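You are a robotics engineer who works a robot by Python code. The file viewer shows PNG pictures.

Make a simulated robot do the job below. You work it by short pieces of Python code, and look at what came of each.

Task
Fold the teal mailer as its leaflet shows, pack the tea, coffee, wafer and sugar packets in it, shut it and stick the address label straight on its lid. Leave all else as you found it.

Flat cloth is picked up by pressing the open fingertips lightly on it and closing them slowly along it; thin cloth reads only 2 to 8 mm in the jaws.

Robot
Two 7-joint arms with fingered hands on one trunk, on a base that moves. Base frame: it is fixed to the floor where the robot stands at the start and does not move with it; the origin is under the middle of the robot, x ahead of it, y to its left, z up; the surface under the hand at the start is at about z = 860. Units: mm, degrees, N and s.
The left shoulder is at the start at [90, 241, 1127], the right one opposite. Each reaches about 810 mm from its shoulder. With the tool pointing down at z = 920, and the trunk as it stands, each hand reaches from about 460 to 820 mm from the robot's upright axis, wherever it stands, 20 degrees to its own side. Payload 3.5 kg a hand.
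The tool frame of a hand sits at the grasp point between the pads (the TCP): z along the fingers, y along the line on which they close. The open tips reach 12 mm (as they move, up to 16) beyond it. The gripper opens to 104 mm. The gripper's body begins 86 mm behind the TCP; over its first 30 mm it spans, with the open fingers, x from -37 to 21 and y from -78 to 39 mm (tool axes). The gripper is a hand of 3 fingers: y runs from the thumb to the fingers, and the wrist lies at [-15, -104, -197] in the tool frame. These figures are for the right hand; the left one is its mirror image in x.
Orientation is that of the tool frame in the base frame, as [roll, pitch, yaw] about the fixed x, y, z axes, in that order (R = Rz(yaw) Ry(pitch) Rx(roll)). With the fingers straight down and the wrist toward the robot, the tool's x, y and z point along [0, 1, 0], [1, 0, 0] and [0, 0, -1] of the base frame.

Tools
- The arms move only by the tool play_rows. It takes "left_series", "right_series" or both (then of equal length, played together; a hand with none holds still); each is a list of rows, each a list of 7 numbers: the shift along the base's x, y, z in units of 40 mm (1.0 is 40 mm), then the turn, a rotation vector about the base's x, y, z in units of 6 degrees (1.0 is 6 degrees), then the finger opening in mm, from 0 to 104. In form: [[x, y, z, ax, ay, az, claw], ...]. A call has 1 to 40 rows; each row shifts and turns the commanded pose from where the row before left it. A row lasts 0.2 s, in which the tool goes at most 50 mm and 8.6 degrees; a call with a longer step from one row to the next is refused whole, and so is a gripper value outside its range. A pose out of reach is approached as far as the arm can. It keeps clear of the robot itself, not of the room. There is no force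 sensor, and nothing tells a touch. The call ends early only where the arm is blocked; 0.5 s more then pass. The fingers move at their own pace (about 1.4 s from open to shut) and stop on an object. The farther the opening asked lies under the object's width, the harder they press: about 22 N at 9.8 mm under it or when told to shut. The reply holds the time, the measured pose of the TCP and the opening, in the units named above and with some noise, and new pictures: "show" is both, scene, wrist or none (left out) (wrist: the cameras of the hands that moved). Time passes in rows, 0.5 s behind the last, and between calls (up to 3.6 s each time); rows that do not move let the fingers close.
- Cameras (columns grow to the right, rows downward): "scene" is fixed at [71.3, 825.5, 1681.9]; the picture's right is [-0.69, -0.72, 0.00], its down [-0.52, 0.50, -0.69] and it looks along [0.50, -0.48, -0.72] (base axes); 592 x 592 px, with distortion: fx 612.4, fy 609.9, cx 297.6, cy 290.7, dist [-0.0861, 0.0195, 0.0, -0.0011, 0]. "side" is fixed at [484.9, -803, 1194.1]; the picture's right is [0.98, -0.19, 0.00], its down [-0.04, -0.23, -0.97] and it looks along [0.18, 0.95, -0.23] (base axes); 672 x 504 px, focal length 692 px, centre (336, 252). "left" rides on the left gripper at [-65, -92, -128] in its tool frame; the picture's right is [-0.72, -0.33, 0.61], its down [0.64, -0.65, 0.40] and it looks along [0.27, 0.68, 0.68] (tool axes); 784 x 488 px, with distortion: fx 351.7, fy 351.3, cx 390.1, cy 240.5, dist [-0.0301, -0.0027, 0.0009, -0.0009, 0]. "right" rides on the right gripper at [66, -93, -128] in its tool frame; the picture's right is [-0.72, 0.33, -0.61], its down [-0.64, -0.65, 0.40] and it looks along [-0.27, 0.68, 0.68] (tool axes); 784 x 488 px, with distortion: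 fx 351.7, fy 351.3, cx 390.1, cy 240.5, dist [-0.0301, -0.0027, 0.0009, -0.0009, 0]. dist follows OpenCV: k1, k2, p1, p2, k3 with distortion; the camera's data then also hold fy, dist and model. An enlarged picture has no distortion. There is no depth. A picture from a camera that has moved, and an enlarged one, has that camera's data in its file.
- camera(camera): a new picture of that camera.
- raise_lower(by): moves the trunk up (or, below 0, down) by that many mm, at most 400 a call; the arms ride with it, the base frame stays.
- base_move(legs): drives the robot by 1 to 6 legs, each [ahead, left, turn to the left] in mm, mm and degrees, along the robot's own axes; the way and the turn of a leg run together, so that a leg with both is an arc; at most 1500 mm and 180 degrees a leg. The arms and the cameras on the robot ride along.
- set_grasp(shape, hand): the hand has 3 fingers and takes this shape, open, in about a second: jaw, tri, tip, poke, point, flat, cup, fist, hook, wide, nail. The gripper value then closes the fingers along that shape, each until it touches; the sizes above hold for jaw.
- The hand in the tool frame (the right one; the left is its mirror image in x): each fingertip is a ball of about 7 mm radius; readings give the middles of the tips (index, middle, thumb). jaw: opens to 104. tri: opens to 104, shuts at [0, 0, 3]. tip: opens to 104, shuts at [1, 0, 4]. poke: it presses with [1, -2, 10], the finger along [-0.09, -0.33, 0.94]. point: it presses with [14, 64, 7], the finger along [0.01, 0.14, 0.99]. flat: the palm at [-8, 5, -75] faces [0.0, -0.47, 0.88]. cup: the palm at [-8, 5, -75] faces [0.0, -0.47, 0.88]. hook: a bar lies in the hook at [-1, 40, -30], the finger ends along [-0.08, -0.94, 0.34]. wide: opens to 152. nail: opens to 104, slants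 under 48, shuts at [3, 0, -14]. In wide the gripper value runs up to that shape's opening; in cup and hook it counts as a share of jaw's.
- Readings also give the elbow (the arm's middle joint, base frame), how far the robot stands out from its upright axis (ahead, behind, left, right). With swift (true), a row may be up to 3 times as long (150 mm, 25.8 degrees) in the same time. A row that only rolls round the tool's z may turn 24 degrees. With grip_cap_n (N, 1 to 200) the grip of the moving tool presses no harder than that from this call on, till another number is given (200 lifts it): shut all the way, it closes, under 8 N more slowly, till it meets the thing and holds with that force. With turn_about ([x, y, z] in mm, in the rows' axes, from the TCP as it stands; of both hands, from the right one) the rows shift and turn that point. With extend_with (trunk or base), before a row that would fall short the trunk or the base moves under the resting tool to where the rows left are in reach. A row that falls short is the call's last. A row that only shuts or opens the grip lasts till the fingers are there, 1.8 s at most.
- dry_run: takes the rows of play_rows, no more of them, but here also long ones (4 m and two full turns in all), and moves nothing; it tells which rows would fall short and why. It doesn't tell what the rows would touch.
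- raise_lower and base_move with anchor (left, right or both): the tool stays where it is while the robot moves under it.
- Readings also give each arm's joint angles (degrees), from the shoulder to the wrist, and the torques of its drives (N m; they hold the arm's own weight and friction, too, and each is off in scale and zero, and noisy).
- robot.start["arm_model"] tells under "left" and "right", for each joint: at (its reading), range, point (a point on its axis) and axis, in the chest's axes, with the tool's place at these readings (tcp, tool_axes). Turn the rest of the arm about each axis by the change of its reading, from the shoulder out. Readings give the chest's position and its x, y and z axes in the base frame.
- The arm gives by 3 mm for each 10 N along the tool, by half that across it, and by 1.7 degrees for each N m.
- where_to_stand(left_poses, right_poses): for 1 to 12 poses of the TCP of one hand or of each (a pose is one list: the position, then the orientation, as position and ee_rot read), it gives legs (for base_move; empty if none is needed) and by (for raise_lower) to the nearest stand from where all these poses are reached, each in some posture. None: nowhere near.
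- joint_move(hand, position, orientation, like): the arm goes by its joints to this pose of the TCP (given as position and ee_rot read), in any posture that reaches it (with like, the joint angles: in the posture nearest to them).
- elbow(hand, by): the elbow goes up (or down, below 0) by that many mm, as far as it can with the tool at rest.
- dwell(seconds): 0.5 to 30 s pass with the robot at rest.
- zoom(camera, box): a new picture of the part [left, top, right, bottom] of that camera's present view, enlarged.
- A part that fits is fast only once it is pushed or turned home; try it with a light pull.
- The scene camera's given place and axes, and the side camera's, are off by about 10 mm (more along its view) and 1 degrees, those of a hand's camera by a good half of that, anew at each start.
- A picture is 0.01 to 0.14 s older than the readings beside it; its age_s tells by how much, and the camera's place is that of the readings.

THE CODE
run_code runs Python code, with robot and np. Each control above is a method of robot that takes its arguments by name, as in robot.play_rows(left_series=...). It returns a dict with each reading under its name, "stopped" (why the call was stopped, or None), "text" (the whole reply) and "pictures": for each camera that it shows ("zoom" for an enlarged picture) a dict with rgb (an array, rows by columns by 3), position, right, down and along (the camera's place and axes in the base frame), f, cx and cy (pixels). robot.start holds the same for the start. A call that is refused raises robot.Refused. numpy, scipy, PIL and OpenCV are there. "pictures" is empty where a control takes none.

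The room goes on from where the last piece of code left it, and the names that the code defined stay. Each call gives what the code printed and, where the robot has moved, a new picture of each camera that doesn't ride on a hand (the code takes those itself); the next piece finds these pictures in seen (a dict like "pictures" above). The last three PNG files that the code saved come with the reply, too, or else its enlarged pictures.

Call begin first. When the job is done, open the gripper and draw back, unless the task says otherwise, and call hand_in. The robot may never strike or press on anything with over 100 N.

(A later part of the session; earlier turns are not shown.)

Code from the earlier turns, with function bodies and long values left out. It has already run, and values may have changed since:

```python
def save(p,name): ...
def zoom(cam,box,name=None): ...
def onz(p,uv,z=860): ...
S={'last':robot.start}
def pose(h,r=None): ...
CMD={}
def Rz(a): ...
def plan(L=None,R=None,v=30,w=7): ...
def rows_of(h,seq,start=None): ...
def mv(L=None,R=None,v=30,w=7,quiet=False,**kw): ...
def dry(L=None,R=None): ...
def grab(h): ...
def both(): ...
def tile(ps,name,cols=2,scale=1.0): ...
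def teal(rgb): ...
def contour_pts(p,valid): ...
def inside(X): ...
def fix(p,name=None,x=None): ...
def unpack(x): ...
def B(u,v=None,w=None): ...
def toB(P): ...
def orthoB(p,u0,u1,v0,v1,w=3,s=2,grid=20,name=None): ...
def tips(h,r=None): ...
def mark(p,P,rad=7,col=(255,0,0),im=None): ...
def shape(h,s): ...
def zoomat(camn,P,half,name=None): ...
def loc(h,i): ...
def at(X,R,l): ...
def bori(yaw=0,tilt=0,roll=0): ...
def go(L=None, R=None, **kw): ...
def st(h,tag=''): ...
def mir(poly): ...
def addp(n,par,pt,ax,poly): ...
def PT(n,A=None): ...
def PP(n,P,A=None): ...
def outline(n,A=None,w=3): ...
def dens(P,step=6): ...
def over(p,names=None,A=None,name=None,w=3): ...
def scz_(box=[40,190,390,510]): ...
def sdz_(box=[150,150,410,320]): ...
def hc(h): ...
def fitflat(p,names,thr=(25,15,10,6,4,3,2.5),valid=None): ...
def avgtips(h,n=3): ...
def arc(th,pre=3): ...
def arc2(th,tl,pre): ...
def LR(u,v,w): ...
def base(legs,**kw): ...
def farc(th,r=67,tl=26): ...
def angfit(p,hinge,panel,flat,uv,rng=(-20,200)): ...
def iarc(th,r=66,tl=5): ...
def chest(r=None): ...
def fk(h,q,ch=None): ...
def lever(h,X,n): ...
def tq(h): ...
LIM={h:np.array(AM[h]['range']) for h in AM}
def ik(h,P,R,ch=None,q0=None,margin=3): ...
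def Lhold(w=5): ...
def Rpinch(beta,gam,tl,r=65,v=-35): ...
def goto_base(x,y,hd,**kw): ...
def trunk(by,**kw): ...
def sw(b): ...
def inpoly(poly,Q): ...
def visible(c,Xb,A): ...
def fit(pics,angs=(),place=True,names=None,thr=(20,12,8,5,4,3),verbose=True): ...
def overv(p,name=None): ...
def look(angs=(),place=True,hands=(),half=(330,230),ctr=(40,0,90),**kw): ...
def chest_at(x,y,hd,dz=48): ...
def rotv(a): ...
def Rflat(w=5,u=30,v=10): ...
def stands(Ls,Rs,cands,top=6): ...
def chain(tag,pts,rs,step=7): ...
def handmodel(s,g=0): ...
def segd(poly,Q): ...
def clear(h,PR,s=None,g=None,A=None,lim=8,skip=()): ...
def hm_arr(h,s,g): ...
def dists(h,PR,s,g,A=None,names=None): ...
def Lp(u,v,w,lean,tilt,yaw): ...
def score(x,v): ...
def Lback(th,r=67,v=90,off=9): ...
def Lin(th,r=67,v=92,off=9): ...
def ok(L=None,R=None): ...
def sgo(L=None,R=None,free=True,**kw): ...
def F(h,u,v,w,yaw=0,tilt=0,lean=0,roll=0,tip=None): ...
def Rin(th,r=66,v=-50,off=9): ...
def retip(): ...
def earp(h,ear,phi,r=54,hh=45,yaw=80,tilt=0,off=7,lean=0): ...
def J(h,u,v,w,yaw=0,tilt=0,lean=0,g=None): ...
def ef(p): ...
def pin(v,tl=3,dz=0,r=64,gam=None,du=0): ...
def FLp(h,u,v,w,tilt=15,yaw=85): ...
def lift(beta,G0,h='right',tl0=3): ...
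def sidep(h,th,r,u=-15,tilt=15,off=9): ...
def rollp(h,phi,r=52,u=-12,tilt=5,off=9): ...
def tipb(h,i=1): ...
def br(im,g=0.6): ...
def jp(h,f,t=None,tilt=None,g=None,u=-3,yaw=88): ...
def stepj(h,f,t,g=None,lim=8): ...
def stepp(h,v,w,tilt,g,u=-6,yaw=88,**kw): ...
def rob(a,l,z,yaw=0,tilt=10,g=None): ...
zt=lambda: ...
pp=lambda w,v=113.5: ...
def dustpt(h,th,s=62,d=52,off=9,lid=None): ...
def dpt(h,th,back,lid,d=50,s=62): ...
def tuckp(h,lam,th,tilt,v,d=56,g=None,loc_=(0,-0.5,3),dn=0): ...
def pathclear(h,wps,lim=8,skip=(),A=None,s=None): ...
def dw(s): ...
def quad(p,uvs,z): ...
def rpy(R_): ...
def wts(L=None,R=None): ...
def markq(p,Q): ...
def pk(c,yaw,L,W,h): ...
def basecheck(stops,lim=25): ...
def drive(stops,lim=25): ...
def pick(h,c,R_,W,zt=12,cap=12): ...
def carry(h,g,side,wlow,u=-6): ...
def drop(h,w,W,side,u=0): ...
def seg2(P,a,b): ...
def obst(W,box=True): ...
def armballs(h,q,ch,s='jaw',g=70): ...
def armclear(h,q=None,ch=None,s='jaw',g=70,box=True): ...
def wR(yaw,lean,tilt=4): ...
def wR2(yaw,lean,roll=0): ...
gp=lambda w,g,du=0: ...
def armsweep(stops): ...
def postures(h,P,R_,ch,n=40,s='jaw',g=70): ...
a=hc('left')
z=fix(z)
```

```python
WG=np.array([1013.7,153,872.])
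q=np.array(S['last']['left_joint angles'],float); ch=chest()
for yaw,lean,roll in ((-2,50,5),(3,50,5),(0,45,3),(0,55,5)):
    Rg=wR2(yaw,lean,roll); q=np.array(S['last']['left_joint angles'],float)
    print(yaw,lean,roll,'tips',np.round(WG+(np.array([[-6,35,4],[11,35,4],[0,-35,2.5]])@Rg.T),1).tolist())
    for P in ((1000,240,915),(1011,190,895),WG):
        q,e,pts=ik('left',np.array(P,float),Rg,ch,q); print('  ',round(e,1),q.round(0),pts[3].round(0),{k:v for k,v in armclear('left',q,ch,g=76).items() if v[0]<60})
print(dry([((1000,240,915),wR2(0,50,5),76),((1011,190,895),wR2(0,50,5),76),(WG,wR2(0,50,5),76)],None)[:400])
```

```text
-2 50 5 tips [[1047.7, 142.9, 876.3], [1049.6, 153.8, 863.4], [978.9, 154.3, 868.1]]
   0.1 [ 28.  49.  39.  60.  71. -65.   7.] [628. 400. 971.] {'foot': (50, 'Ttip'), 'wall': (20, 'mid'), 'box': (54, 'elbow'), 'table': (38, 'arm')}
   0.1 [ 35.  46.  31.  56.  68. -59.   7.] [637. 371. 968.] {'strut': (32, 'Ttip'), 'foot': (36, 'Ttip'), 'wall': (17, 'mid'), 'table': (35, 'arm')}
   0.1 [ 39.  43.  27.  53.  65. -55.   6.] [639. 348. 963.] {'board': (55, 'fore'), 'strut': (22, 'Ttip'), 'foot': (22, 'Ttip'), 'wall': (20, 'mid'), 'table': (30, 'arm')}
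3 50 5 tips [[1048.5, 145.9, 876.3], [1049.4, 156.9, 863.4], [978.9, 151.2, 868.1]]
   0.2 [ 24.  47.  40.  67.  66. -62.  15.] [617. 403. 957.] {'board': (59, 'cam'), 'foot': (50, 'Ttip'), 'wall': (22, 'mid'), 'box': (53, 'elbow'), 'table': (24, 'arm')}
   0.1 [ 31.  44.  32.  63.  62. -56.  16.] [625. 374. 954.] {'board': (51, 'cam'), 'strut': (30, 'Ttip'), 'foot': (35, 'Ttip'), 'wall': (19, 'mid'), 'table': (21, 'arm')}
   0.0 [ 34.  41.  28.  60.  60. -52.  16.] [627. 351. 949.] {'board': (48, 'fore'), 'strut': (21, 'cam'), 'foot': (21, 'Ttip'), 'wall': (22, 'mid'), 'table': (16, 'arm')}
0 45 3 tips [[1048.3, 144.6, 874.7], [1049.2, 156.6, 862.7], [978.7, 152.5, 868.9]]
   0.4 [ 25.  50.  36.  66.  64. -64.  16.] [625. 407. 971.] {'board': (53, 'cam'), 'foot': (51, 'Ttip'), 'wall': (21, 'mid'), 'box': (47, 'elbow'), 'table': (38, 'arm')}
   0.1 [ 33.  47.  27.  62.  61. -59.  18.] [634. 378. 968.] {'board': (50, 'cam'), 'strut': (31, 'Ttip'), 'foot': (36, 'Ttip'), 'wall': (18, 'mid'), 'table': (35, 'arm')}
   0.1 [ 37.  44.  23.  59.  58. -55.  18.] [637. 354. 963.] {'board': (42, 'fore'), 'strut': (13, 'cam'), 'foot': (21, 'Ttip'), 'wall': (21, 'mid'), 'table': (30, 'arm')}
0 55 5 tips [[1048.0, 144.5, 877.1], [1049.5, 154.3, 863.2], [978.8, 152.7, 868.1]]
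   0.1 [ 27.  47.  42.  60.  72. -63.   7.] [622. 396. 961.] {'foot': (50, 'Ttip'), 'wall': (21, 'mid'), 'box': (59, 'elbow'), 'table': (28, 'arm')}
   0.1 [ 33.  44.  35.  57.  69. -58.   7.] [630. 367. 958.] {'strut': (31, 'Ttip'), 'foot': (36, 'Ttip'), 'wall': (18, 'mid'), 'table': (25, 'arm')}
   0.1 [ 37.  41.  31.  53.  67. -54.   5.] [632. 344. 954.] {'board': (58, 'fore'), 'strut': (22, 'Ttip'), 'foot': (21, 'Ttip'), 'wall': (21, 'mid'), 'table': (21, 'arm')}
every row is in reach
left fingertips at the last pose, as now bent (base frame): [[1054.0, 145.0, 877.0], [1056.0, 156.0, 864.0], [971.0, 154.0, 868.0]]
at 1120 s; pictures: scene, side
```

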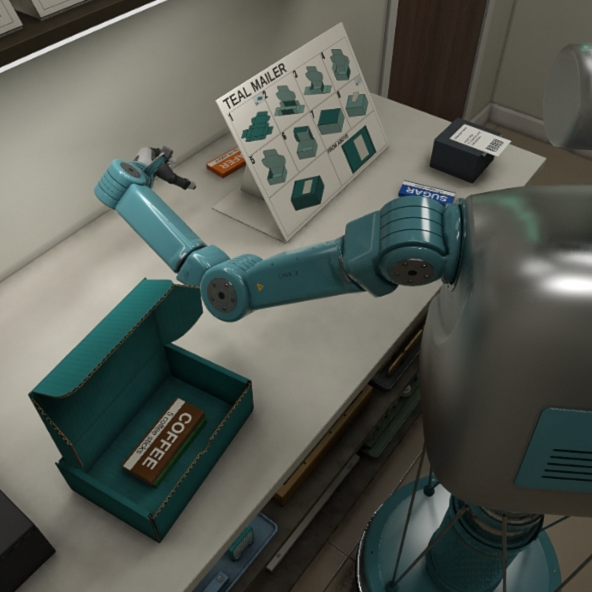

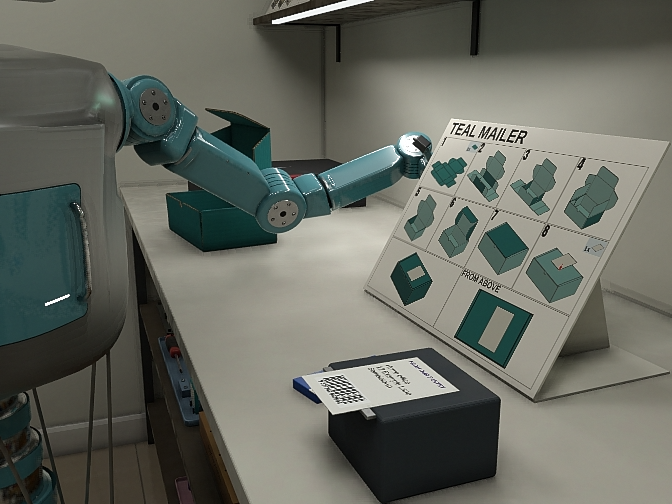

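```python
for yaw,lean,roll in ((-2,48,0),(-2,48,10),(-4,48,10),(0,48,10),(-4,45,10)):
    Rg=wR2(yaw,lean,roll); q=np.array(S['last']['left_joint angles'],float); WG=np.array([1013.7,153,875.])
    print(yaw,lean,roll,'tips',np.round(WG+(np.array([[-6,35,4],[11,35,4],[0,-35,2.5]])@Rg.T),1).tolist())
    for P in ((1000,240,915),(1011,190,895),WG):
        q,e,pts=ik('left',np.array(P,float),Rg,ch,q); print('  ',round(e,1),q.round(0),pts[3].round(0),{k:v for k,v in armclear('left',q,ch,g=76).items() if v[0]<60})
```

```text
-2 48 0 tips [[1048.4, 144.8, 876.8], [1048.8, 156.2, 864.1], [978.7, 152.4, 873.3]]
   0.2 [ 27.  50.  36.  63.  67. -65.  16.] [628. 405. 973.] {'foot': (52, 'Ttip'), 'wall': (21, 'mid'), 'box': (49, 'elbow'), 'table': (40, 'arm')}
   0.1 [ 34.  47.  28.  59.  63. -60.  17.] [637. 375. 971.] {'board': (56, 'cam'), 'strut': (31, 'Ttip'), 'foot': (37, 'Ttip'), 'wall': (17, 'mid'), 'table': (38, 'arm')}
   0.1 [ 38.  44.  23.  56.  60. -56.  17.] [639. 352. 966.] {'board': (47, 'fore'), 'strut': (21, 'cam'), 'foot': (23, 'Ttip'), 'wall': (20, 'mid'), 'table': (33, 'arm')}
-2 48 10 tips [[1046.7, 140.8, 881.2], [1050.1, 151.9, 868.8], [979.3, 156.4, 868.8]]
   0.1 [ 28.  50.  38.  58.  72. -65.   0.] [630. 399. 973.] {'foot': (49, 'Ttip'), 'wall': (20, 'mid'), 'box': (55, 'elbow'), 'table': (40, 'arm')}
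   0.1 [ 35.  47.  31.  55.  69. -60.   0.] [639. 370. 971.] {'board': (58, 'cam'), 'strut': (33, 'Ttip'), 'foot': (35, 'Ttip'), 'wall': (17, 'mid'), 'table': (38, 'arm')}
   0.1 [ 39.  43.  27.  52.  67. -56.  -1.] [641. 347. 967.] {'board': (55, 'fore'), 'strut': (23, 'Ttip'), 'foot': (23, 'Ttip'), 'wall': (20, 'mid'), 'table': (34, 'arm')}
-4 48 10 tips [[1046.3, 139.7, 881.2], [1050.0, 150.7, 868.8], [979.5, 157.6, 868.8]]
   0.2 [ 30.  51.  37.  55.  74. -66.  -3.] [636. 398. 980.] {'foot': (49, 'Ttip'), 'wall': (20, 'mid'), 'box': (56, 'elbow'), 'table': (47, 'arm')}
   0.1 [ 38.  47.  30.  51.  71. -61.  -3.] [644. 368. 978.] {'strut': (34, 'Ttip'), 'foot': (36, 'Ttip'), 'wall': (17, 'mid'), 'table': (45, 'arm')}
   0.1 [ 42.  44.  26.  48.  69. -57.  -4.] [646. 345. 974.] {'board': (56, 'fore'), 'strut': (24, 'Ttip'), 'foot': (23, 'Ttip'), 'wall': (20, 'mid'), 'table': (41, 'arm')}
0 48 10 tips [[1047.1, 142.0, 881.2], [1050.1, 153.2, 868.8], [979.2, 155.2, 868.8]]
   0.1 [ 27.  49.  39.  62.  71. -64.   3.] [625. 401. 967.] {'foot': (48, 'Ttip'), 'wall': (21, 'mid'), 'box': (54, 'elbow'), 'table': (34, 'arm')}
   0.1 [ 34.  46.  31.  58.  68. -58.   4.] [634. 372. 965.] {'board': (55, 'cam'), 'strut': (33, 'Ttip'), 'foot': (35, 'Ttip'), 'wall': (18, 'mid'), 'table': (32, 'arm')}
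   0.1 [ 37.  42.  27.  55.  65. -54.   3.] [636. 349. 960.] {'board': (54, 'fore'), 'strut': (23, 'Ttip'), 'foot': (23, 'Ttip'), 'wall': (21, 'mid'), 'table': (27, 'arm')}
-4 45 10 tips [[1046.3, 139.4, 880.6], [1050.0, 151.0, 868.8], [979.5, 157.9, 868.9]]
   0.1 [ 30.  52.  36.  57.  72. -66.  -1.] [636. 401. 982.] {'foot': (49, 'Ttip'), 'wall': (20, 'mid'), 'box': (54, 'elbow'), 'table': (49, 'arm')}
   0.1 [ 37.  48.  28.  53.  69. -61.  -1.] [644. 370. 980.] {'board': (58, 'cam'), 'strut': (35, 'Ttip'), 'foot': (36, 'Ttip'), 'wall': (17, 'mid'), 'table': (47, 'arm')}
   0.1 [ 41.  45.  24.  50.  67. -57.  -2.] [647. 347. 975.] {'board': (53, 'fore'), 'strut': (24, 'Ttip'), 'foot': (24, 'Ttip'), 'wall': (20, 'mid'), 'table': (42, 'arm')}
at 1120 s; pictures: none, as the robot has not moved
```

```python
RW=wR2(0,47,10)
sgo(L=[((1000,240,915),RW,76)],v=15); print(armclear('left'))
sgo(L=[((1011,190,895),RW,76)],v=15); print(armclear('left'))
a=hc('left'); save(a,'a.png')
```

```text
left [1000.2  241.4  915. ] err [0.2 1.4 0. ] aerr 0.4 gap 74.4 q [26.4, 48.7, 39.3, 62.8, 69.4, -63.8, 4.4]
{'board': (63, 'cam'), 'strut': (70, 'Ttip'), 'foot': (50, 'Ttip'), 'wall': (24, 'mid'), 'shelf': (295, 'wr'), 'box': (53, 'elbow'), 'table': (33, 'arm')}
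left [1009.3  189.6  895.8] err [-1.7 -0.4  0.8] aerr 0.4 gap 74.4 q [33.3, 45.7, 31.2, 59.4, 65.8, -59.4, 5.1]
{'board': (52, 'cam'), 'strut': (32, 'Ttip'), 'foot': (35, 'Ttip'), 'wall': (23, 'mid'), 'shelf': (312, 'upper'), 'box': (83, 'elbow'), 'table': (30, 'arm')}
at 1123 s; pictures: scene, side, a.png
```

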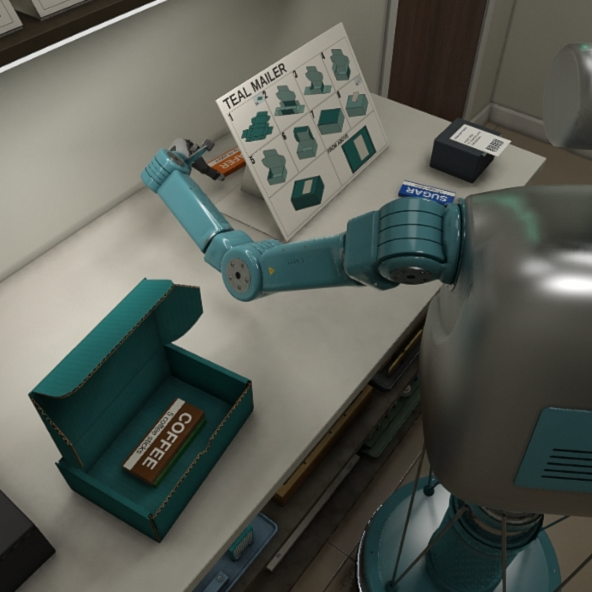

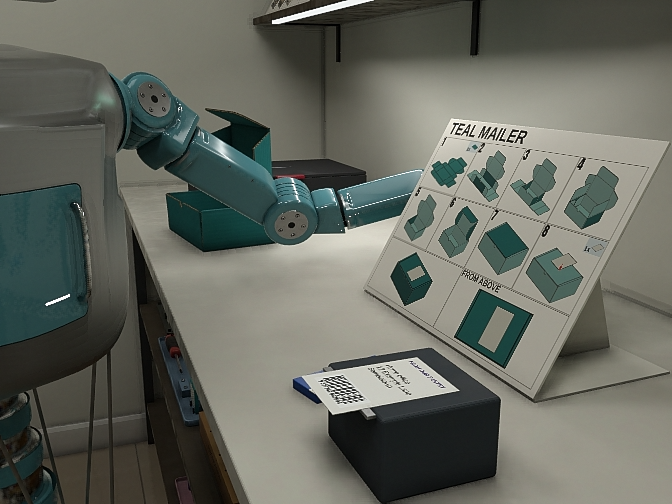

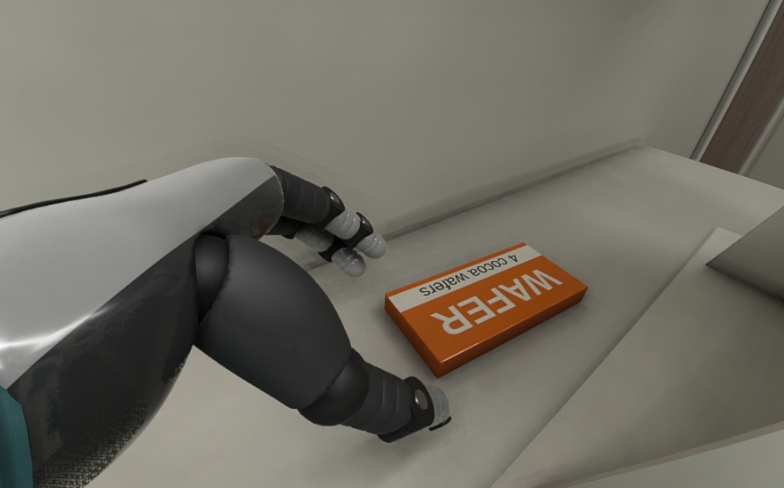

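```python
quad(a,[(386,293),(526,243),(588,287),(440,363)],876)
sgo(L=[((1013,158,883),RW,76),((1013.5,148,876),RW,76)],v=10); print(np.round(tips('left'),1).tolist(), armclear('left'))
a=hc('left'); save(a,'a.png')
```

```text
[[1039.8, 176.7], [1044.1, 59.0], [991.2, 58.0], [985.4, 174.9]] ctr [1015.1  117.2  876. ] sides [117.8  53.  117.1  54.5] yaw -87.5
left [1014.7  149.3  877.4] err [1.2 1.3 1.4] aerr 0.3 gap 74.5 q [37.8, 42.1, 26.8, 56.4, 62.8, -54.6, 5.1]
[[1057.4, 137.3, 885.6], [1061.1, 148.5, 872.8], [968.9, 152.2, 870.1]] {'board': (49, 'fore'), 'strut': (22, 'cam'), 'foot': (25, 'Ttip'), 'wall': (24, 'mid'), 'shelf': (314, 'upper'), 'box': (108, 'elbow'), 'table': (26, 'arm')}
at 1124 s; pictures: scene, side, a.png
```

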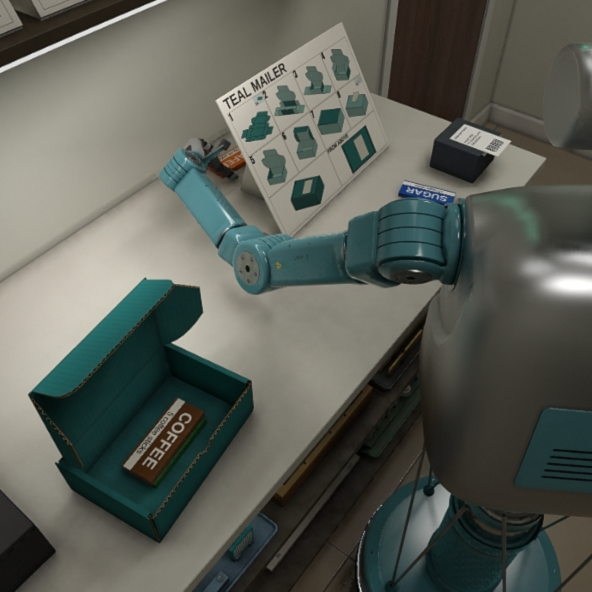

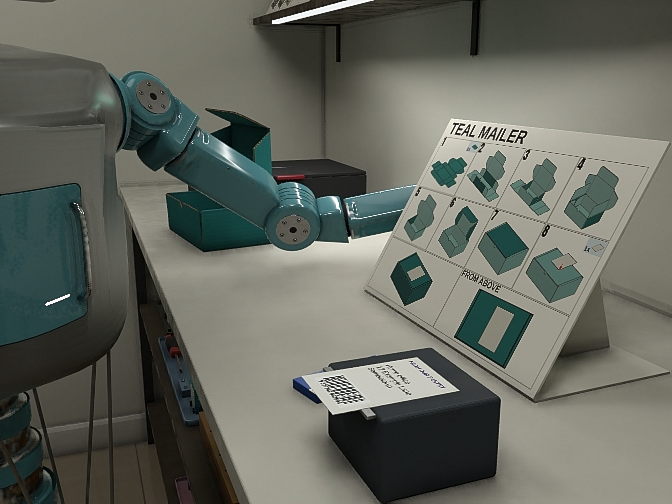

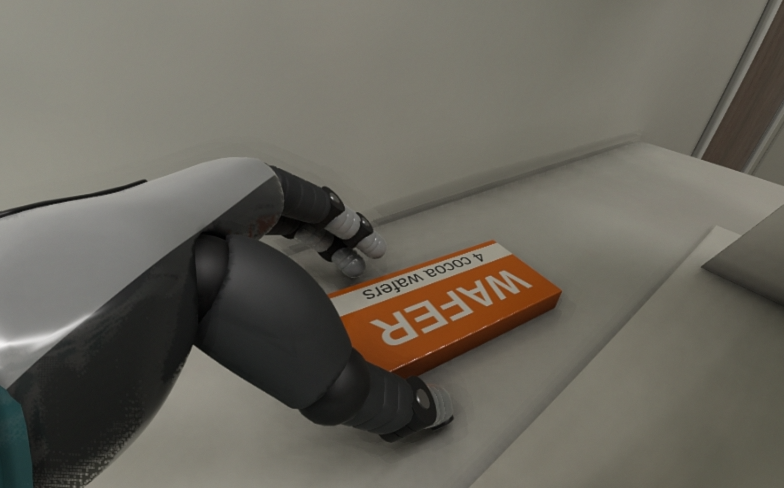

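```python
sgo(L=[((1013.5,148,874.5),RW,76)],v=10,quiet=True)
mv(L=[((1013.5,148,874.5),RW,44)],grip_cap_n=10); dw(0.6); print(S['last']['left_finger_gap'],np.round(tips('left'),1).tolist())
a=hc('left'); save(a,'a.png')
```

```text
left [1012.2  146.4  874.9] err [-1.3 -1.6  0.4] aerr 0.3 gap 47.8 q [37.8, 41.8, 26.8, 56.1, 63.3, -54.5, 4.3]
47.4 [[1040.1, 135.3, 880.8], [1047.1, 147.0, 867.8], [981.1, 146.4, 870.0]]
at 1127 s; pictures: scene, side, a.png
```

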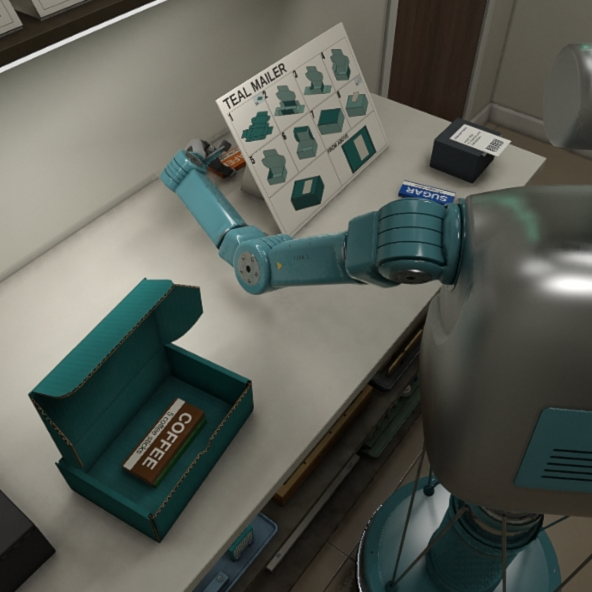

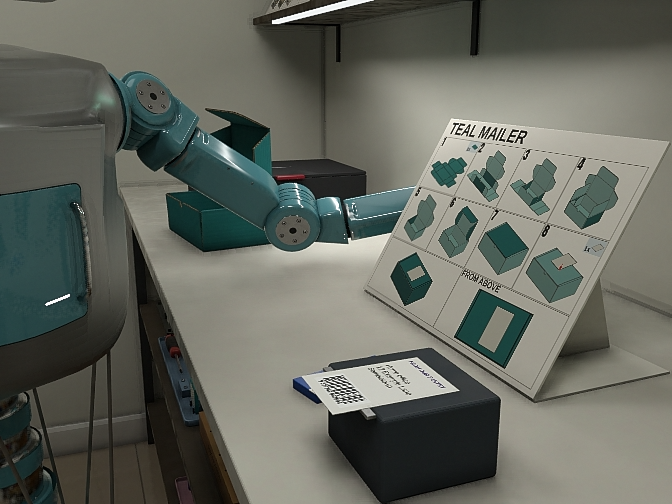

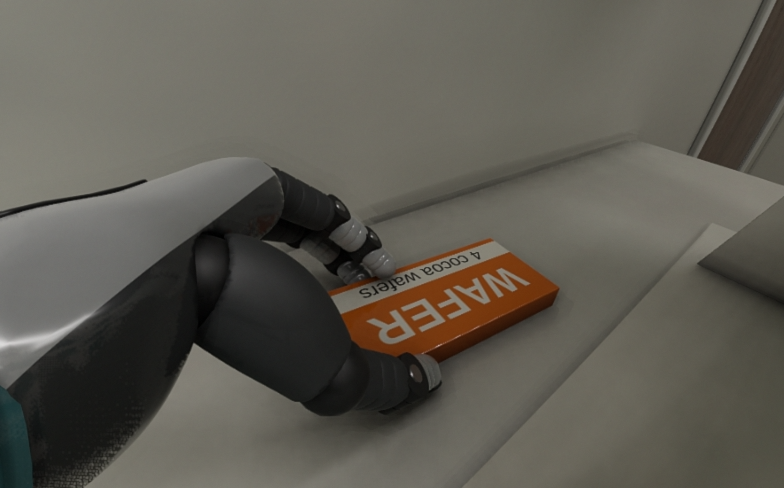

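```python
P0w=np.array([1013.5,148,874.5]); WQl=(np.c_[[[1040.5,176],[1045.5,58.5],[990.5,56.5],[985.5,173.8]],np.full(4,874.5)]-P0w)
def wsim(path,dx=0,q=None):
    q=np.array(S['last']['left_joint angles'],float) if q is None else q
    c0,C0=chest(); ch=(c0+[dx,0,0],C0)
    for x,y,yw in path:
        P=np.array([x,y,876.]); Rg=Rz(yw)@RW; q,e,pts=ik('left',P,Rg,ch,q); Q=P+WQl@Rz(yw).T
        E=np.concatenate([Q[i]+(Q[(i+1)%4]-Q[i])*np.linspace(0,1,10)[:,None] for i in range(4)]); E[:,2]=863; o=obst(E,False)
        print((x,y,yw),round(e,1),q.round(0),pts[3].round(0),'wafer wall %d foot %d'%(o['wall'].min(),o['foot'].min()),{k:v for k,v in armclear('left',q,ch,g=50).items() if v[0]<50})
    return q
q=wsim([(1008,200,0),(1000,250,0),(990,280,10),(975,305,20),(960,325,30),(945,340,40)])
print(); wsim([(1008,200,0),(1000,250,0),(990,280,10),(975,305,20),(960,325,30),(945,340,40),(930,345,50)],dx=-40)
```

```text
(1008, 200, 0) 0.1 [ 32.  45.  33.  57.  68. -58.   1.] [629. 375. 959.] wafer wall 58 foot 35 {'strut': (43, 'Ttip'), 'foot': (39, 'Ttip'), 'wall': (27, 'mid'), 'table': (26, 'arm')}
(1000, 250, 0) 0.1 [ 26.  48.  39.  56.  73. -61.  -3.] [621. 400. 961.] wafer wall 58 foot 37 {'foot': (41, 'Ttip'), 'wall': (27, 'mid'), 'table': (28, 'arm')}
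(990, 280, 10) 0.3 [ 14.  44.  45.  71.  66. -55.  12.] [587. 425. 937.] wafer wall 61 foot 48 {'foot': (39, 'Ttip'), 'wall': (37, 'mid'), 'box': (41, 'elbow'), 'table': (4, 'arm')}
(975, 305, 20) 0.3 [  5.  39.  50.  84.  55. -52.  27.] [553. 438. 917.] wafer wall 57 foot 44 {'foot': (43, 'Ttip'), 'box': (20, 'elbow'), 'table': (-16, 'arm')}
(960, 325, 30) 0.2 [  2.  33.  53.  94.  42. -52.  42.] [525. 437. 899.] wafer wall 55 foot 46 {'box': (13, 'elbow'), 'table': (-34, 'arm')}
(945, 340, 40) 0.1 [  2.  27.  54. 102.  27. -56.  53.] [503. 421. 880.] wafer wall 56 foot 51 {'box': (23, 'elbow'), 'table': (-53, 'arm')}

(1008, 200, 0) 0.3 [ 53.  50.  25.  29.  69. -56. -15.] [ 630.  345. 1018.] wafer wall 58 foot 35 {'strut': (43, 'Ttip'), 'foot': (39, 'Ttip'), 'wall': (27, 'mid')}
(1000, 250, 0) 0.3 [ 48.  53.  29.  29.  73. -59. -18.] [ 625.  372. 1018.] wafer wall 58 foot 37 {'foot': (41, 'Ttip'), 'wall': (27, 'mid')}
(990, 280, 10) 0.0 [ 25.  50.  38.  54.  70. -53.   3.] [584. 407. 968.] wafer wall 61 foot 48 {'foot': (39, 'Ttip'), 'wall': (37, 'mid'), 'box': (43, 'elbow'), 'table': (35, 'arm')}
(975, 305, 20) 0.0 [ 11.  46.  43.  70.  60. -47.  23.] [547. 434. 944.] wafer wall 57 foot 44 {'foot': (43, 'Ttip'), 'box': (22, 'elbow'), 'table': (11, 'arm')}
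(960, 325, 30) 0.4 [  5.  41.  47.  82.  45. -47.  42.] [518. 444. 924.] wafer wall 55 foot 46 {'box': (4, 'elbow'), 'table': (-9, 'arm')}
(945, 340, 40) 0.3 [  4.  35.  49.  92.  28. -50.  57.] [495. 434. 903.] wafer wall 56 foot 51 {'box': (10, 'elbow'), 'table': (-30, 'arm')}
(930, 345, 50) 0.2 [  6.  28.  49. 100.  12. -56.  67.] [480. 408. 882.] wafer wall 61 foot 53 {'box': (37, 'elbow'), 'table': (-51, 'arm')}
at 1127 s; pictures: none, as the robot has not moved
```

```python
sgo(L=[((1008,200,876),RW,44)],v=10,free=False); print(armclear('left'))
sgo(L=[((1002,250,876),RW,44)],v=10,free=False); print(armclear('left'))
a=hc('left'); save(a,'a.png')
```

```text
left [1006.3  197.2  875.8] err [-1.7 -2.8 -0.2] aerr 0.4 gap 47.4 q [31.7, 44.8, 33.0, 56.9, 68.3, -58.0, 0.4]
{'board': (63, 'cam'), 'strut': (33, 'Ttip'), 'foot': (27, 'Ttip'), 'wall': (23, 'mid'), 'shelf': (315, 'upper'), 'box': (82, 'elbow'), 'table': (24, 'arm')}
left [1001.9  248.3  875. ] err [-0.1 -1.7 -1. ] aerr 0.4 gap 47.4 q [26.6, 47.5, 39.4, 55.5, 72.7, -61.5, -4.4]
{'board': (86, 'cam'), 'strut': (75, 'Ttip'), 'foot': (31, 'Ttip'), 'wall': (21, 'mid'), 'shelf': (314, 'upper'), 'box': (58, 'elbow'), 'table': (28, 'arm')}
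at 1130 s; pictures: scene, side, a.png
```

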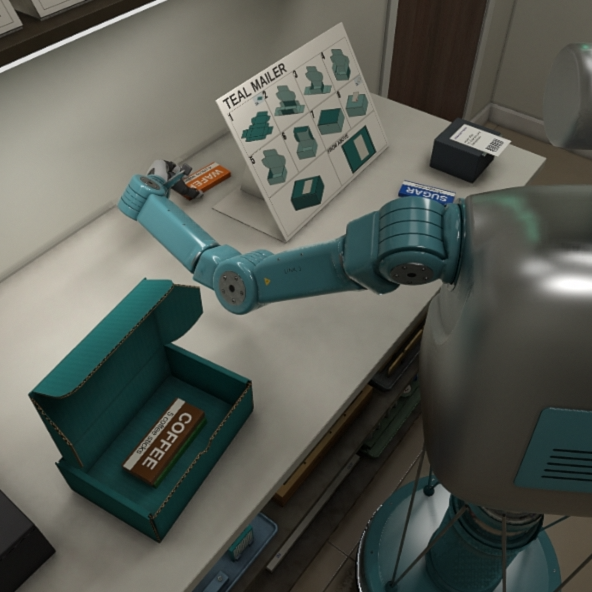

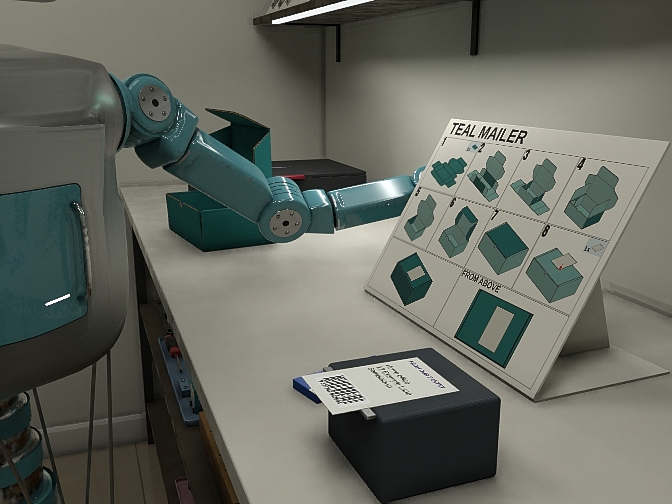

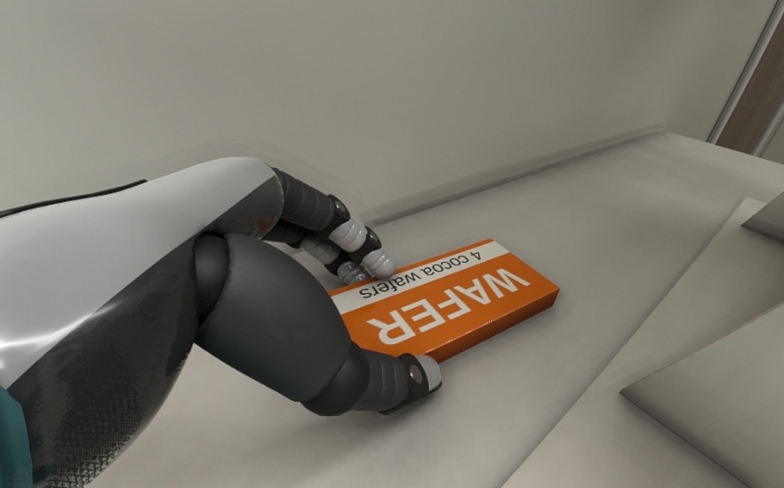

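```python
sgo(L=[((994,285,876),RW,44)],v=10,free=False); print(armclear('left'))
ch=chest()
for yaw,lean,roll,P in ((2,30,6,(995,252,875)),(2,20,4,(995,252,874)),(2,12,2,(995,252,873)),(2,20,4,(990,290,900)),(2,12,2,(980,330,920)),(2,0,0,(975,350,920))):
    Rg=wR2(yaw,lean,roll); q,e,pts=ik('left',np.array(P,float),Rg,ch)
    print(yaw,lean,roll,'tips',np.round(np.array(P)+(np.array([[-6,35,4],[11,35,4],[0,-35,2.5]])@Rg.T),1).tolist())
    print('  ',round(e,1),q.round(0),pts[3].round(0),{k:v for k,v in armclear('left',q,ch,g=76).items() if v[0]<60})
```

```text
left [993.5 282.7 874.5] err [-0.5 -2.3 -1.5] aerr 0.5 gap 47.7 q [22.5, 48.9, 44.4, 54.8, 75.3, -64.0, -7.4]
{'board': (110, 'cam'), 'strut': (107, 'Ttip'), 'foot': (40, 'Ttip'), 'wall': (23, 'mid'), 'shelf': (314, 'upper'), 'box': (41, 'elbow'), 'table': (30, 'arm')}
2 30 6 tips [[1029.5, 242.9, 876.3], [1030.8, 257.6, 867.9], [960.1, 252.7, 871.0]]
   0.1 [ 21.  52.  30.  70.  56. -62.  19.] [620. 419. 971.] {'board': (49, 'cam'), 'foot': (24, 'Ttip'), 'wall': (26, 'mid'), 'box': (34, 'elbow'), 'table': (38, 'arm')}
2 20 4 tips [[1029.8, 243.9, 873.1], [1030.4, 259.9, 867.3], [960.1, 252.2, 870.8]]
   0.0 [ 23.  56.  21.  72.  47. -65.  27.] [630. 420. 986.] {'board': (40, 'cam'), 'strut': (51, 'cam'), 'foot': (24, 'Ttip'), 'wall': (27, 'mid'), 'box': (33, 'elbow'), 'table': (53, 'arm')}
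2 12 2 tips [[1030.0, 245.3, 870.6], [1030.0, 262.0, 867.1], [960.0, 251.5, 870.3]]
   0.1 [ 27.  58.  13.  73.  41. -69.  32.] [639. 415. 997.] {'board': (25, 'wr'), 'strut': (28, 'cam'), 'foot': (23, 'Ttip'), 'wall': (27, 'mid'), 'box': (39, 'elbow')}
2 20 4 tips [[1024.8, 281.9, 899.1], [1025.4, 297.9, 893.3], [955.1, 290.2, 896.8]]
   0.0 [ 17.  59.  29.  74.  52. -68.  24.] [625. 444. 999.] {'board': (42, 'cam'), 'foot': (49, 'Ttip'), 'wall': (26, 'mid'), 'box': (7, 'elbow')}
2 12 2 tips [[1015.0, 323.3, 917.6], [1015.0, 340.0, 914.1], [945.0, 329.5, 917.3]]
   0.0 [  9.  64.  33.  78.  51. -73.  27.] [ 621.  468. 1021.] {'board': (44, 'cam'), 'wall': (30, 'mid'), 'box': (-15, 'elbow')}
2 0 0 tips [[1010.2, 345.2, 916.0], [1009.6, 362.2, 916.0], [940.0, 348.8, 917.5]]
   0.2 [  6.  69.  29.  81.  45. -77.  31.] [ 626.  474. 1040.] {'board': (36, 'cam'), 'wall': (33, 'mid'), 'box': (-18, 'elbow')}
at 1131 s; pictures: scene, side
```

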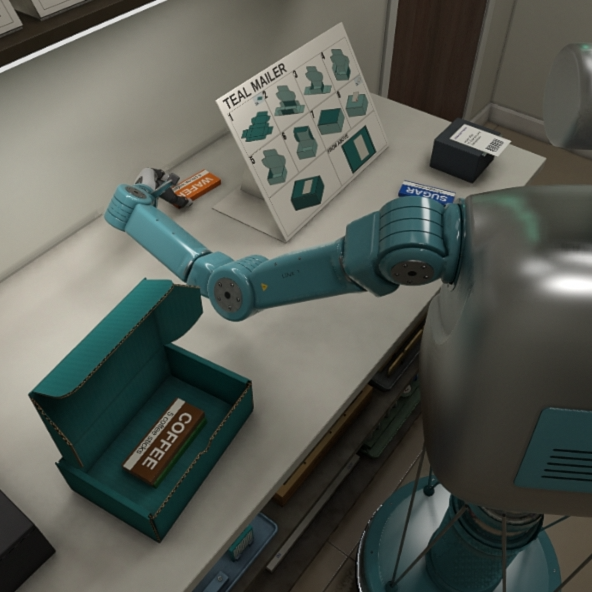

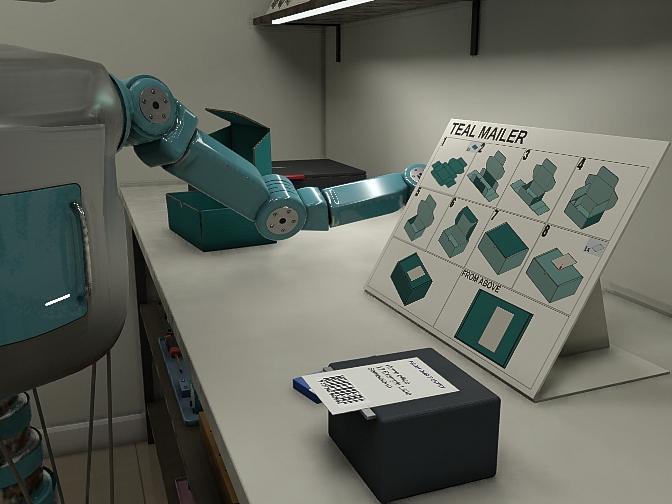

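```python
mv(L=[((994,285,876),RW,76)],quiet=True); dw(0.5)
RW2=wR2(2,16,3)
sgo(L=[((994,278,895),wR2(1,40,8),76)],v=10,w=4); print(armclear('left'))
sgo(L=[((995,256,897),RW2,76)],v=10,w=4); print(armclear('left'))
a=hc('left'); save(a,'a.png')
```

```text
left [995.8 279.8 891.7] err [ 1.8  1.8 -3.3] aerr 0.6 gap 77.5 q [19.6, 50.8, 40.8, 64.6, 66.9, -63.4, 5.7]
{'board': (80, 'cam'), 'strut': (102, 'Ttip'), 'foot': (44, 'Ttip'), 'wall': (22, 'mid'), 'shelf': (295, 'wr'), 'box': (31, 'elbow'), 'table': (35, 'arm')}
left [992.9 256.2 898.9] err [-2.1  0.2  1.9] aerr 0.5 gap 76.8 q [25.7, 58.0, 19.2, 75.2, 43.9, -71.3, 29.9]
{'board': (26, 'cam'), 'strut': (42, 'cam'), 'foot': (39, 'Ttip'), 'wall': (29, 'mid'), 'shelf': (236, 'wr'), 'box': (35, 'elbow'), 'table': (67, 'arm')}
at 1136 s; pictures: scene, side, a.png
```

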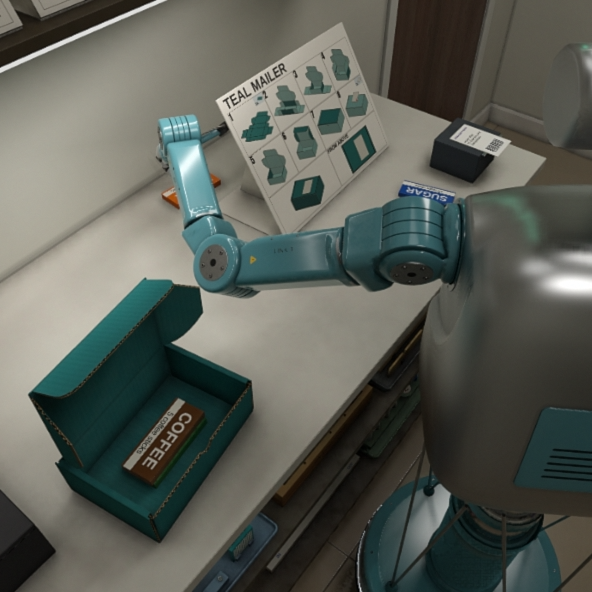

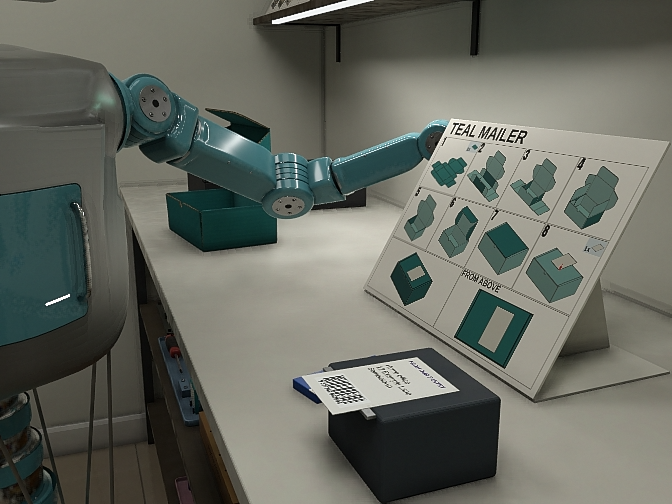

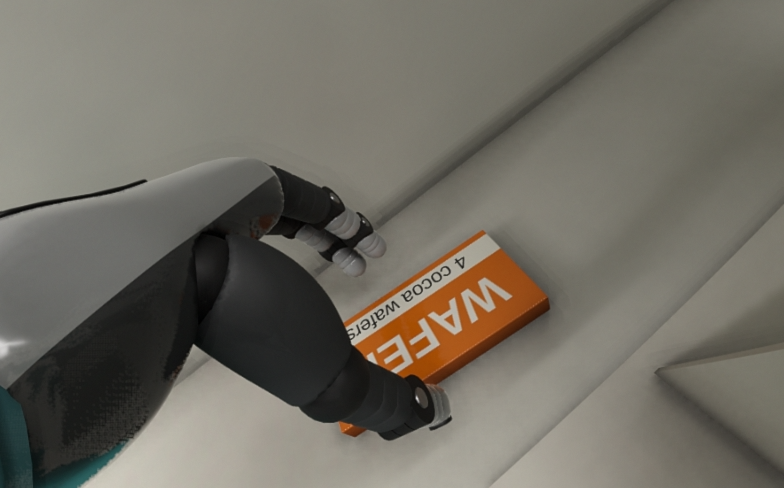

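```python
c1=onz(a,(484,231),876)[0]; c2=onz(a,(549,297),876)[0]; c3=onz(a,(342,430),876)[0]; print(c1,c2,c3)
d=(c3-c2)/np.linalg.norm(c3-c2); wc=(c1+c2)/2+d*59; print(wc,np.degrees(np.arctan2(d[1],d[0])))
G=np.r_[wc[:2],873.]
sgo(L=[(G+[0,0,8],RW2,76),(G,RW2,76)],v=8); print(np.round(tips('left'),1).tolist(),armclear('left'))
mv(L=[(G,RW2,43)],grip_cap_n=12,quiet=True); dw(0.6); print(S['last']['left_finger_gap'],np.round(tips('left'),1).tolist())
mv(L=[(G+[0,4,20],RW2,43)],v=7); print(S['last']['left_finger_gap'])
a=hc('left'); save(a,'a.png')
```

```text
[1027.6  192.1  876. ] [973.5 188.6 876. ] [967.9 307.6 876. ]
[997.7 249.3 876. ] 92.70532879538102
left [1000.5  249.   874.7] err [ 2.8 -0.3  1.7] aerr 0.6 gap 76.3 q [26.5, 55.8, 17.4, 72.2, 43.0, -67.0, 28.4]
[[1045.5, 240.8, 873.2], [1046.0, 256.4, 868.8], [954.9, 249.2, 870.6]] {'board': (39, 'wr'), 'strut': (36, 'cam'), 'foot': (31, 'Ttip'), 'wall': (24, 'mid'), 'shelf': (263, 'wr'), 'box': (42, 'elbow'), 'table': (57, 'arm')}
49.7 [[1033.5, 243.0, 872.3], [1033.9, 258.2, 869.0], [967.4, 249.5, 870.6]]
left [998.8 252.7 893.1] err [ 1.1 -0.6  0.1] aerr 0.5 gap 49.2 q [27.4, 57.4, 18.0, 72.9, 44.3, -69.8, 28.4]
49.2
at 1140 s; pictures: scene, side, a.png
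```

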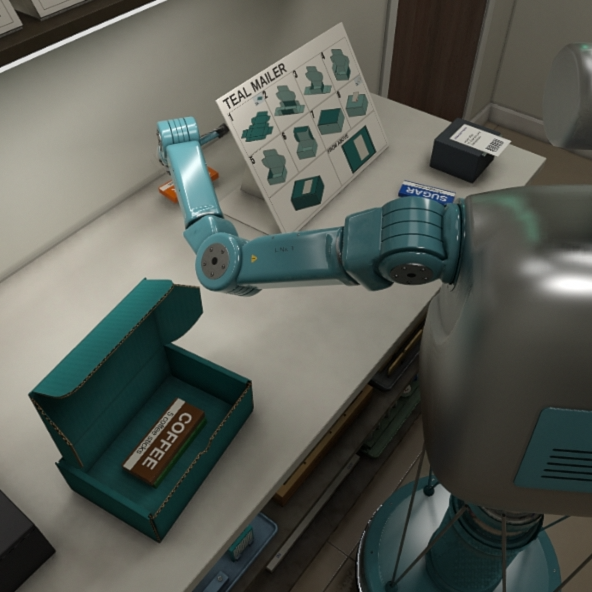

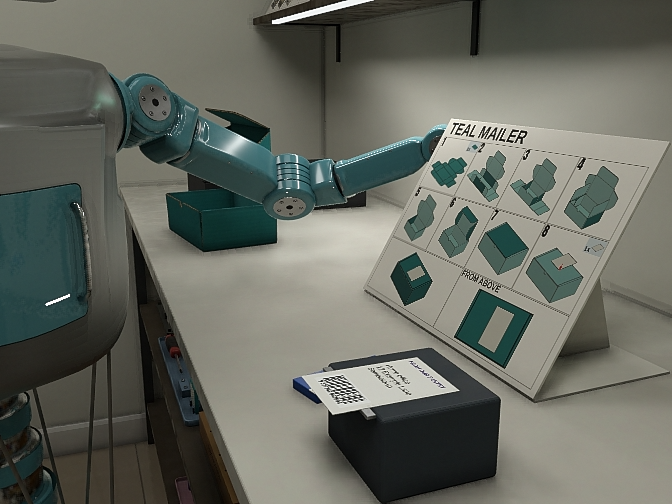

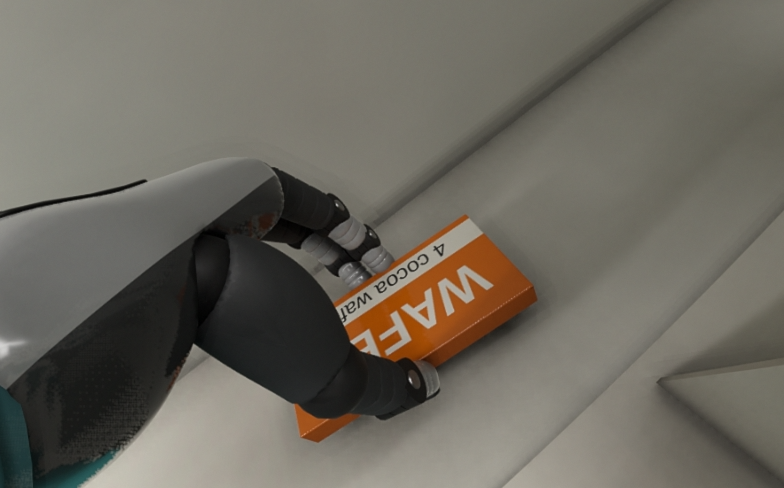

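```python
def held(P,Rg,R0_=RW2,L=60,W=28):
    g_=np.array([[x,y,z] for x in (-W,W) for y in np.linspace(-L,L,7) for z in (-12,4)],float)@Rz(2).T
    return P+g_@R0_@Rg.T
def sim2(path,q=None):
    q=np.array(S['last']['left_joint angles'],float) if q is None else q
    c0,C0=chest()
    for P,Rg,db in path:
        P=np.array(P,float); ch=(c0+db,C0); q,e,pts=ik('left',P,Rg,ch,q); o=obst(held(P,Rg))
        print(P,db,round(e,1),q.round(0),pts[3].round(0),'W',{k:round(v.min()) for k,v in o.items() if v.min()<50},{k:v for k,v in armclear('left',q,ch,g=50).items() if v[0]<50})
    return q
Ra=wR2(2,20,3)
path=[((990,270,895),RW2,[0,0,0]),((990,270,895),RW2,[0,-50,0]),((980,295,897),RW2,[0,-50,0]),((980,295,897),RW2,[0,-90,0]),((970,320,900),RW2,[0,-90,0])]
path+=[((970-d,320,900),RW2,[-d,-90,0]) for d in range(40,361,40)]
sim2(path)
```

```text
[990. 270. 895.] [0, 0, 0] 0.0 [ 21.  58.  23.  76.  46. -71.  29.] [633. 430. 995.] W {'strut': 48, 'foot': 41} {'board': (28, 'cam'), 'foot': (44, 'Ttip'), 'wall': (37, 'mid'), 'box': (23, 'elbow')}
[990. 270. 895.] [0, -50, 0] 0.0 [ 14.  60.  33.  74.  50. -70.  22.] [623. 401. 999.] W {'strut': 48, 'foot': 41} {'board': (28, 'cam'), 'foot': (44, 'Ttip'), 'wall': (37, 'mid'), 'box': (47, 'elbow')}
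[980. 295. 897.] [0, -50, 0] 0.0 [  8.  59.  40.  76.  51. -71.  19.] [612. 413. 995.] W {'foot': 38} {'board': (33, 'cam'), 'wall': (43, 'mid'), 'box': (34, 'elbow')}
[980. 295. 897.] [0, -90, 0] 0.0 [  5.  59.  47.  72.  54. -72.  13.] [607. 382. 999.] W {'foot': 38} {'board': (33, 'cam'), 'wall': (43, 'mid')}
[970. 320. 900.] [0, -90, 0] 0.0 [  1.  58.  53.  72.  55. -73.   9.] [598. 390. 996.] W {'foot': 36} {'board': (46, 'cam'), 'wall': (49, 'mid')}
[930. 320. 900.] [-40, -90, 0] 0.0 [  1.  58.  53.  72.  55. -73.   9.] [558. 390. 996.] W {'foot': 27} {'board': (39, 'cam')}
[890. 320. 900.] [-80, -90, 0] 0.0 [  1.  58.  53.  72.  55. -73.   9.] [518. 390. 996.] W {'foot': 26} {'board': (49, 'cam')}
[850. 320. 900.] [-120, -90, 0] 0.0 [  1.  58.  53.  72.  55. -73.   9.] [478. 390. 996.] W {'foot': 30} {}
[810. 320. 900.] [-160, -90, 0] 0.0 [  1.  58.  53.  72.  55. -73.   9.] [438. 390. 996.] W {'board': 41, 'foot': 35} {}
[770. 320. 900.] [-200, -90, 0] 0.0 [  1.  58.  53.  72.  55. -73.   9.] [398. 390. 996.] W {'board': 42, 'foot': 41} {}
[730. 320. 900.] [-240, -90, 0] 0.0 [  1.  58.  53.  72.  55. -73.   9.] [358. 390. 996.] W {'board': 41, 'foot': 48} {}
[690. 320. 900.] [-280, -90, 0] 0.0 [  1.  58.  53.  72.  55. -73.   9.] [318. 390. 996.] W {} {}
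[650. 320. 900.] [-320, -90, 0] 0.0 [  1.  58.  53.  72.  55. -73.   9.] [278. 390. 996.] W {} {}
[610. 320. 900.] [-360, -90, 0] 0.0 [  1.  58.  53.  72.  55. -73.   9.] [238. 390. 996.] W {} {}
at 1140 s; pictures: none, as the robot has not moved
```

```python
print(LIM['left'].tolist())
def shiftbase(dx,dy,**kw):
    hd=S['last']['robot x, y, heading'][2]; d=Rz(-hd)@np.array([dx,dy,0.]); return base([[float(d[0]),float(d[1]),0]],**kw)
sgo(L=[((990,270,895),RW2,43)],v=10,free=False)
shiftbase(0,-50,anchor='left'); print(pose('left')[0],S['last']['left_finger_gap'],CMD['left']['g'],S['last']['left_elbow'],armclear('left'))
```

```text
[[-66.0, 170.0], [-23.0, 147.0], [-147.0, 147.0], [2.0, 144.0], [-164.0, 164.0], [-115.0, 115.0], [-172.0, 172.0]]
left [991.1 270.3 894.5] err [ 1.1  0.3 -0.5] aerr 0.4 gap 49.2 q [21.8, 57.9, 23.4, 75.7, 45.8, -70.6, 27.8]
base [155.8, 162.3, -49.9] None
[990.8 272.3 893.9] 49.1 43.0 [622.8, 397.2, 999.7] {'board': (29, 'cam'), 'strut': (61, 'cam'), 'foot': (37, 'Ttip'), 'wall': (31, 'mid'), 'shelf': (242, 'wr'), 'box': (49, 'elbow'), 'table': (65, 'arm')}
at 1143 s; pictures: scene, side
```

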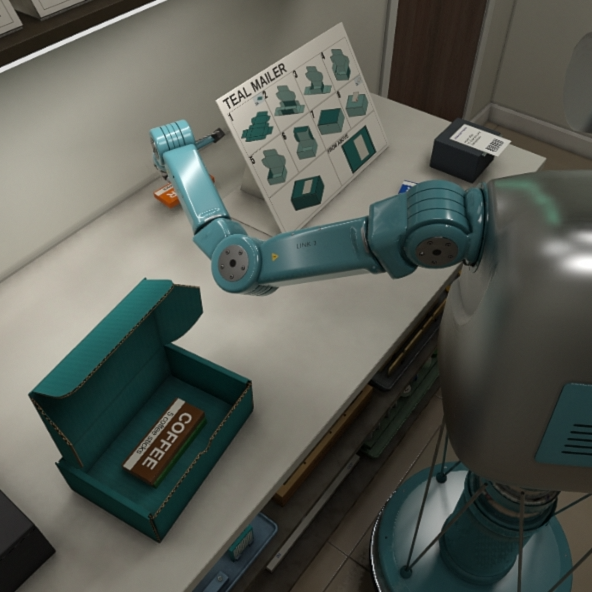

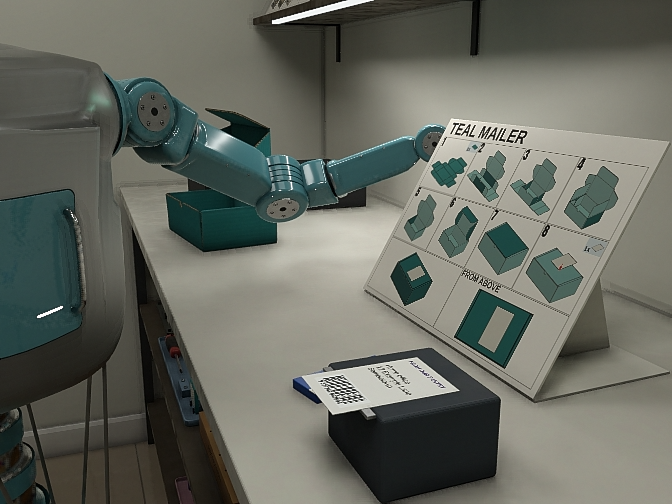

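```python
sgo(L=[((980,295,897),RW2,43)],v=10); print(armclear('left'))
shiftbase(0,-40,anchor='left')
sgo(L=[((970,322,900),RW2,43)],v=10); print(armclear('left'))
x,y,hd=S['last']['robot x, y, heading']; w=armsweep([(x-330,y,hd)]); print(w)
if min(v[0] for v in w.values())>20:
    shiftbase(-330,0); print(pose('left')[0],S['last']['left_finger_gap'])
a=hc('left'); save(a,'a.png')
```

```text
left [977.5 294.9 896.6] err [-2.5 -0.1 -0.4] aerr 0.4 gap 49.4 q [9.2, 57.5, 40.4, 76.3, 50.0, -72.1, 19.2]
{'board': (32, 'cam'), 'strut': (84, 'cam'), 'foot': (46, 'Ttip'), 'wall': (39, 'mid'), 'shelf': (240, 'wr'), 'box': (36, 'elbow'), 'table': (59, 'arm')}
base [157.0, 125.3, -49.8] None
left [969.1 322.  898.3] err [-0.9  0.  -1.7] aerr 0.3 gap 49.4 q [2.6, 57.1, 53.8, 72.1, 53.3, -74.2, 8.2]
{'board': (47, 'cam'), 'strut': (113, 'cam'), 'foot': (69, 'Ttip'), 'wall': (44, 'mid'), 'shelf': (237, 'wr'), 'box': (59, 'elbow'), 'table': (60, 'arm')}
{'lboard': (41, 'cam'), 'lwall': (52, 'mid'), 'lbox': (59, 'elbow')}
base [-173.1, 128.0, -50.2] None
[637.7 322.9 898.5] 49.4
at 1150 s; pictures: scene, side, a.png
```

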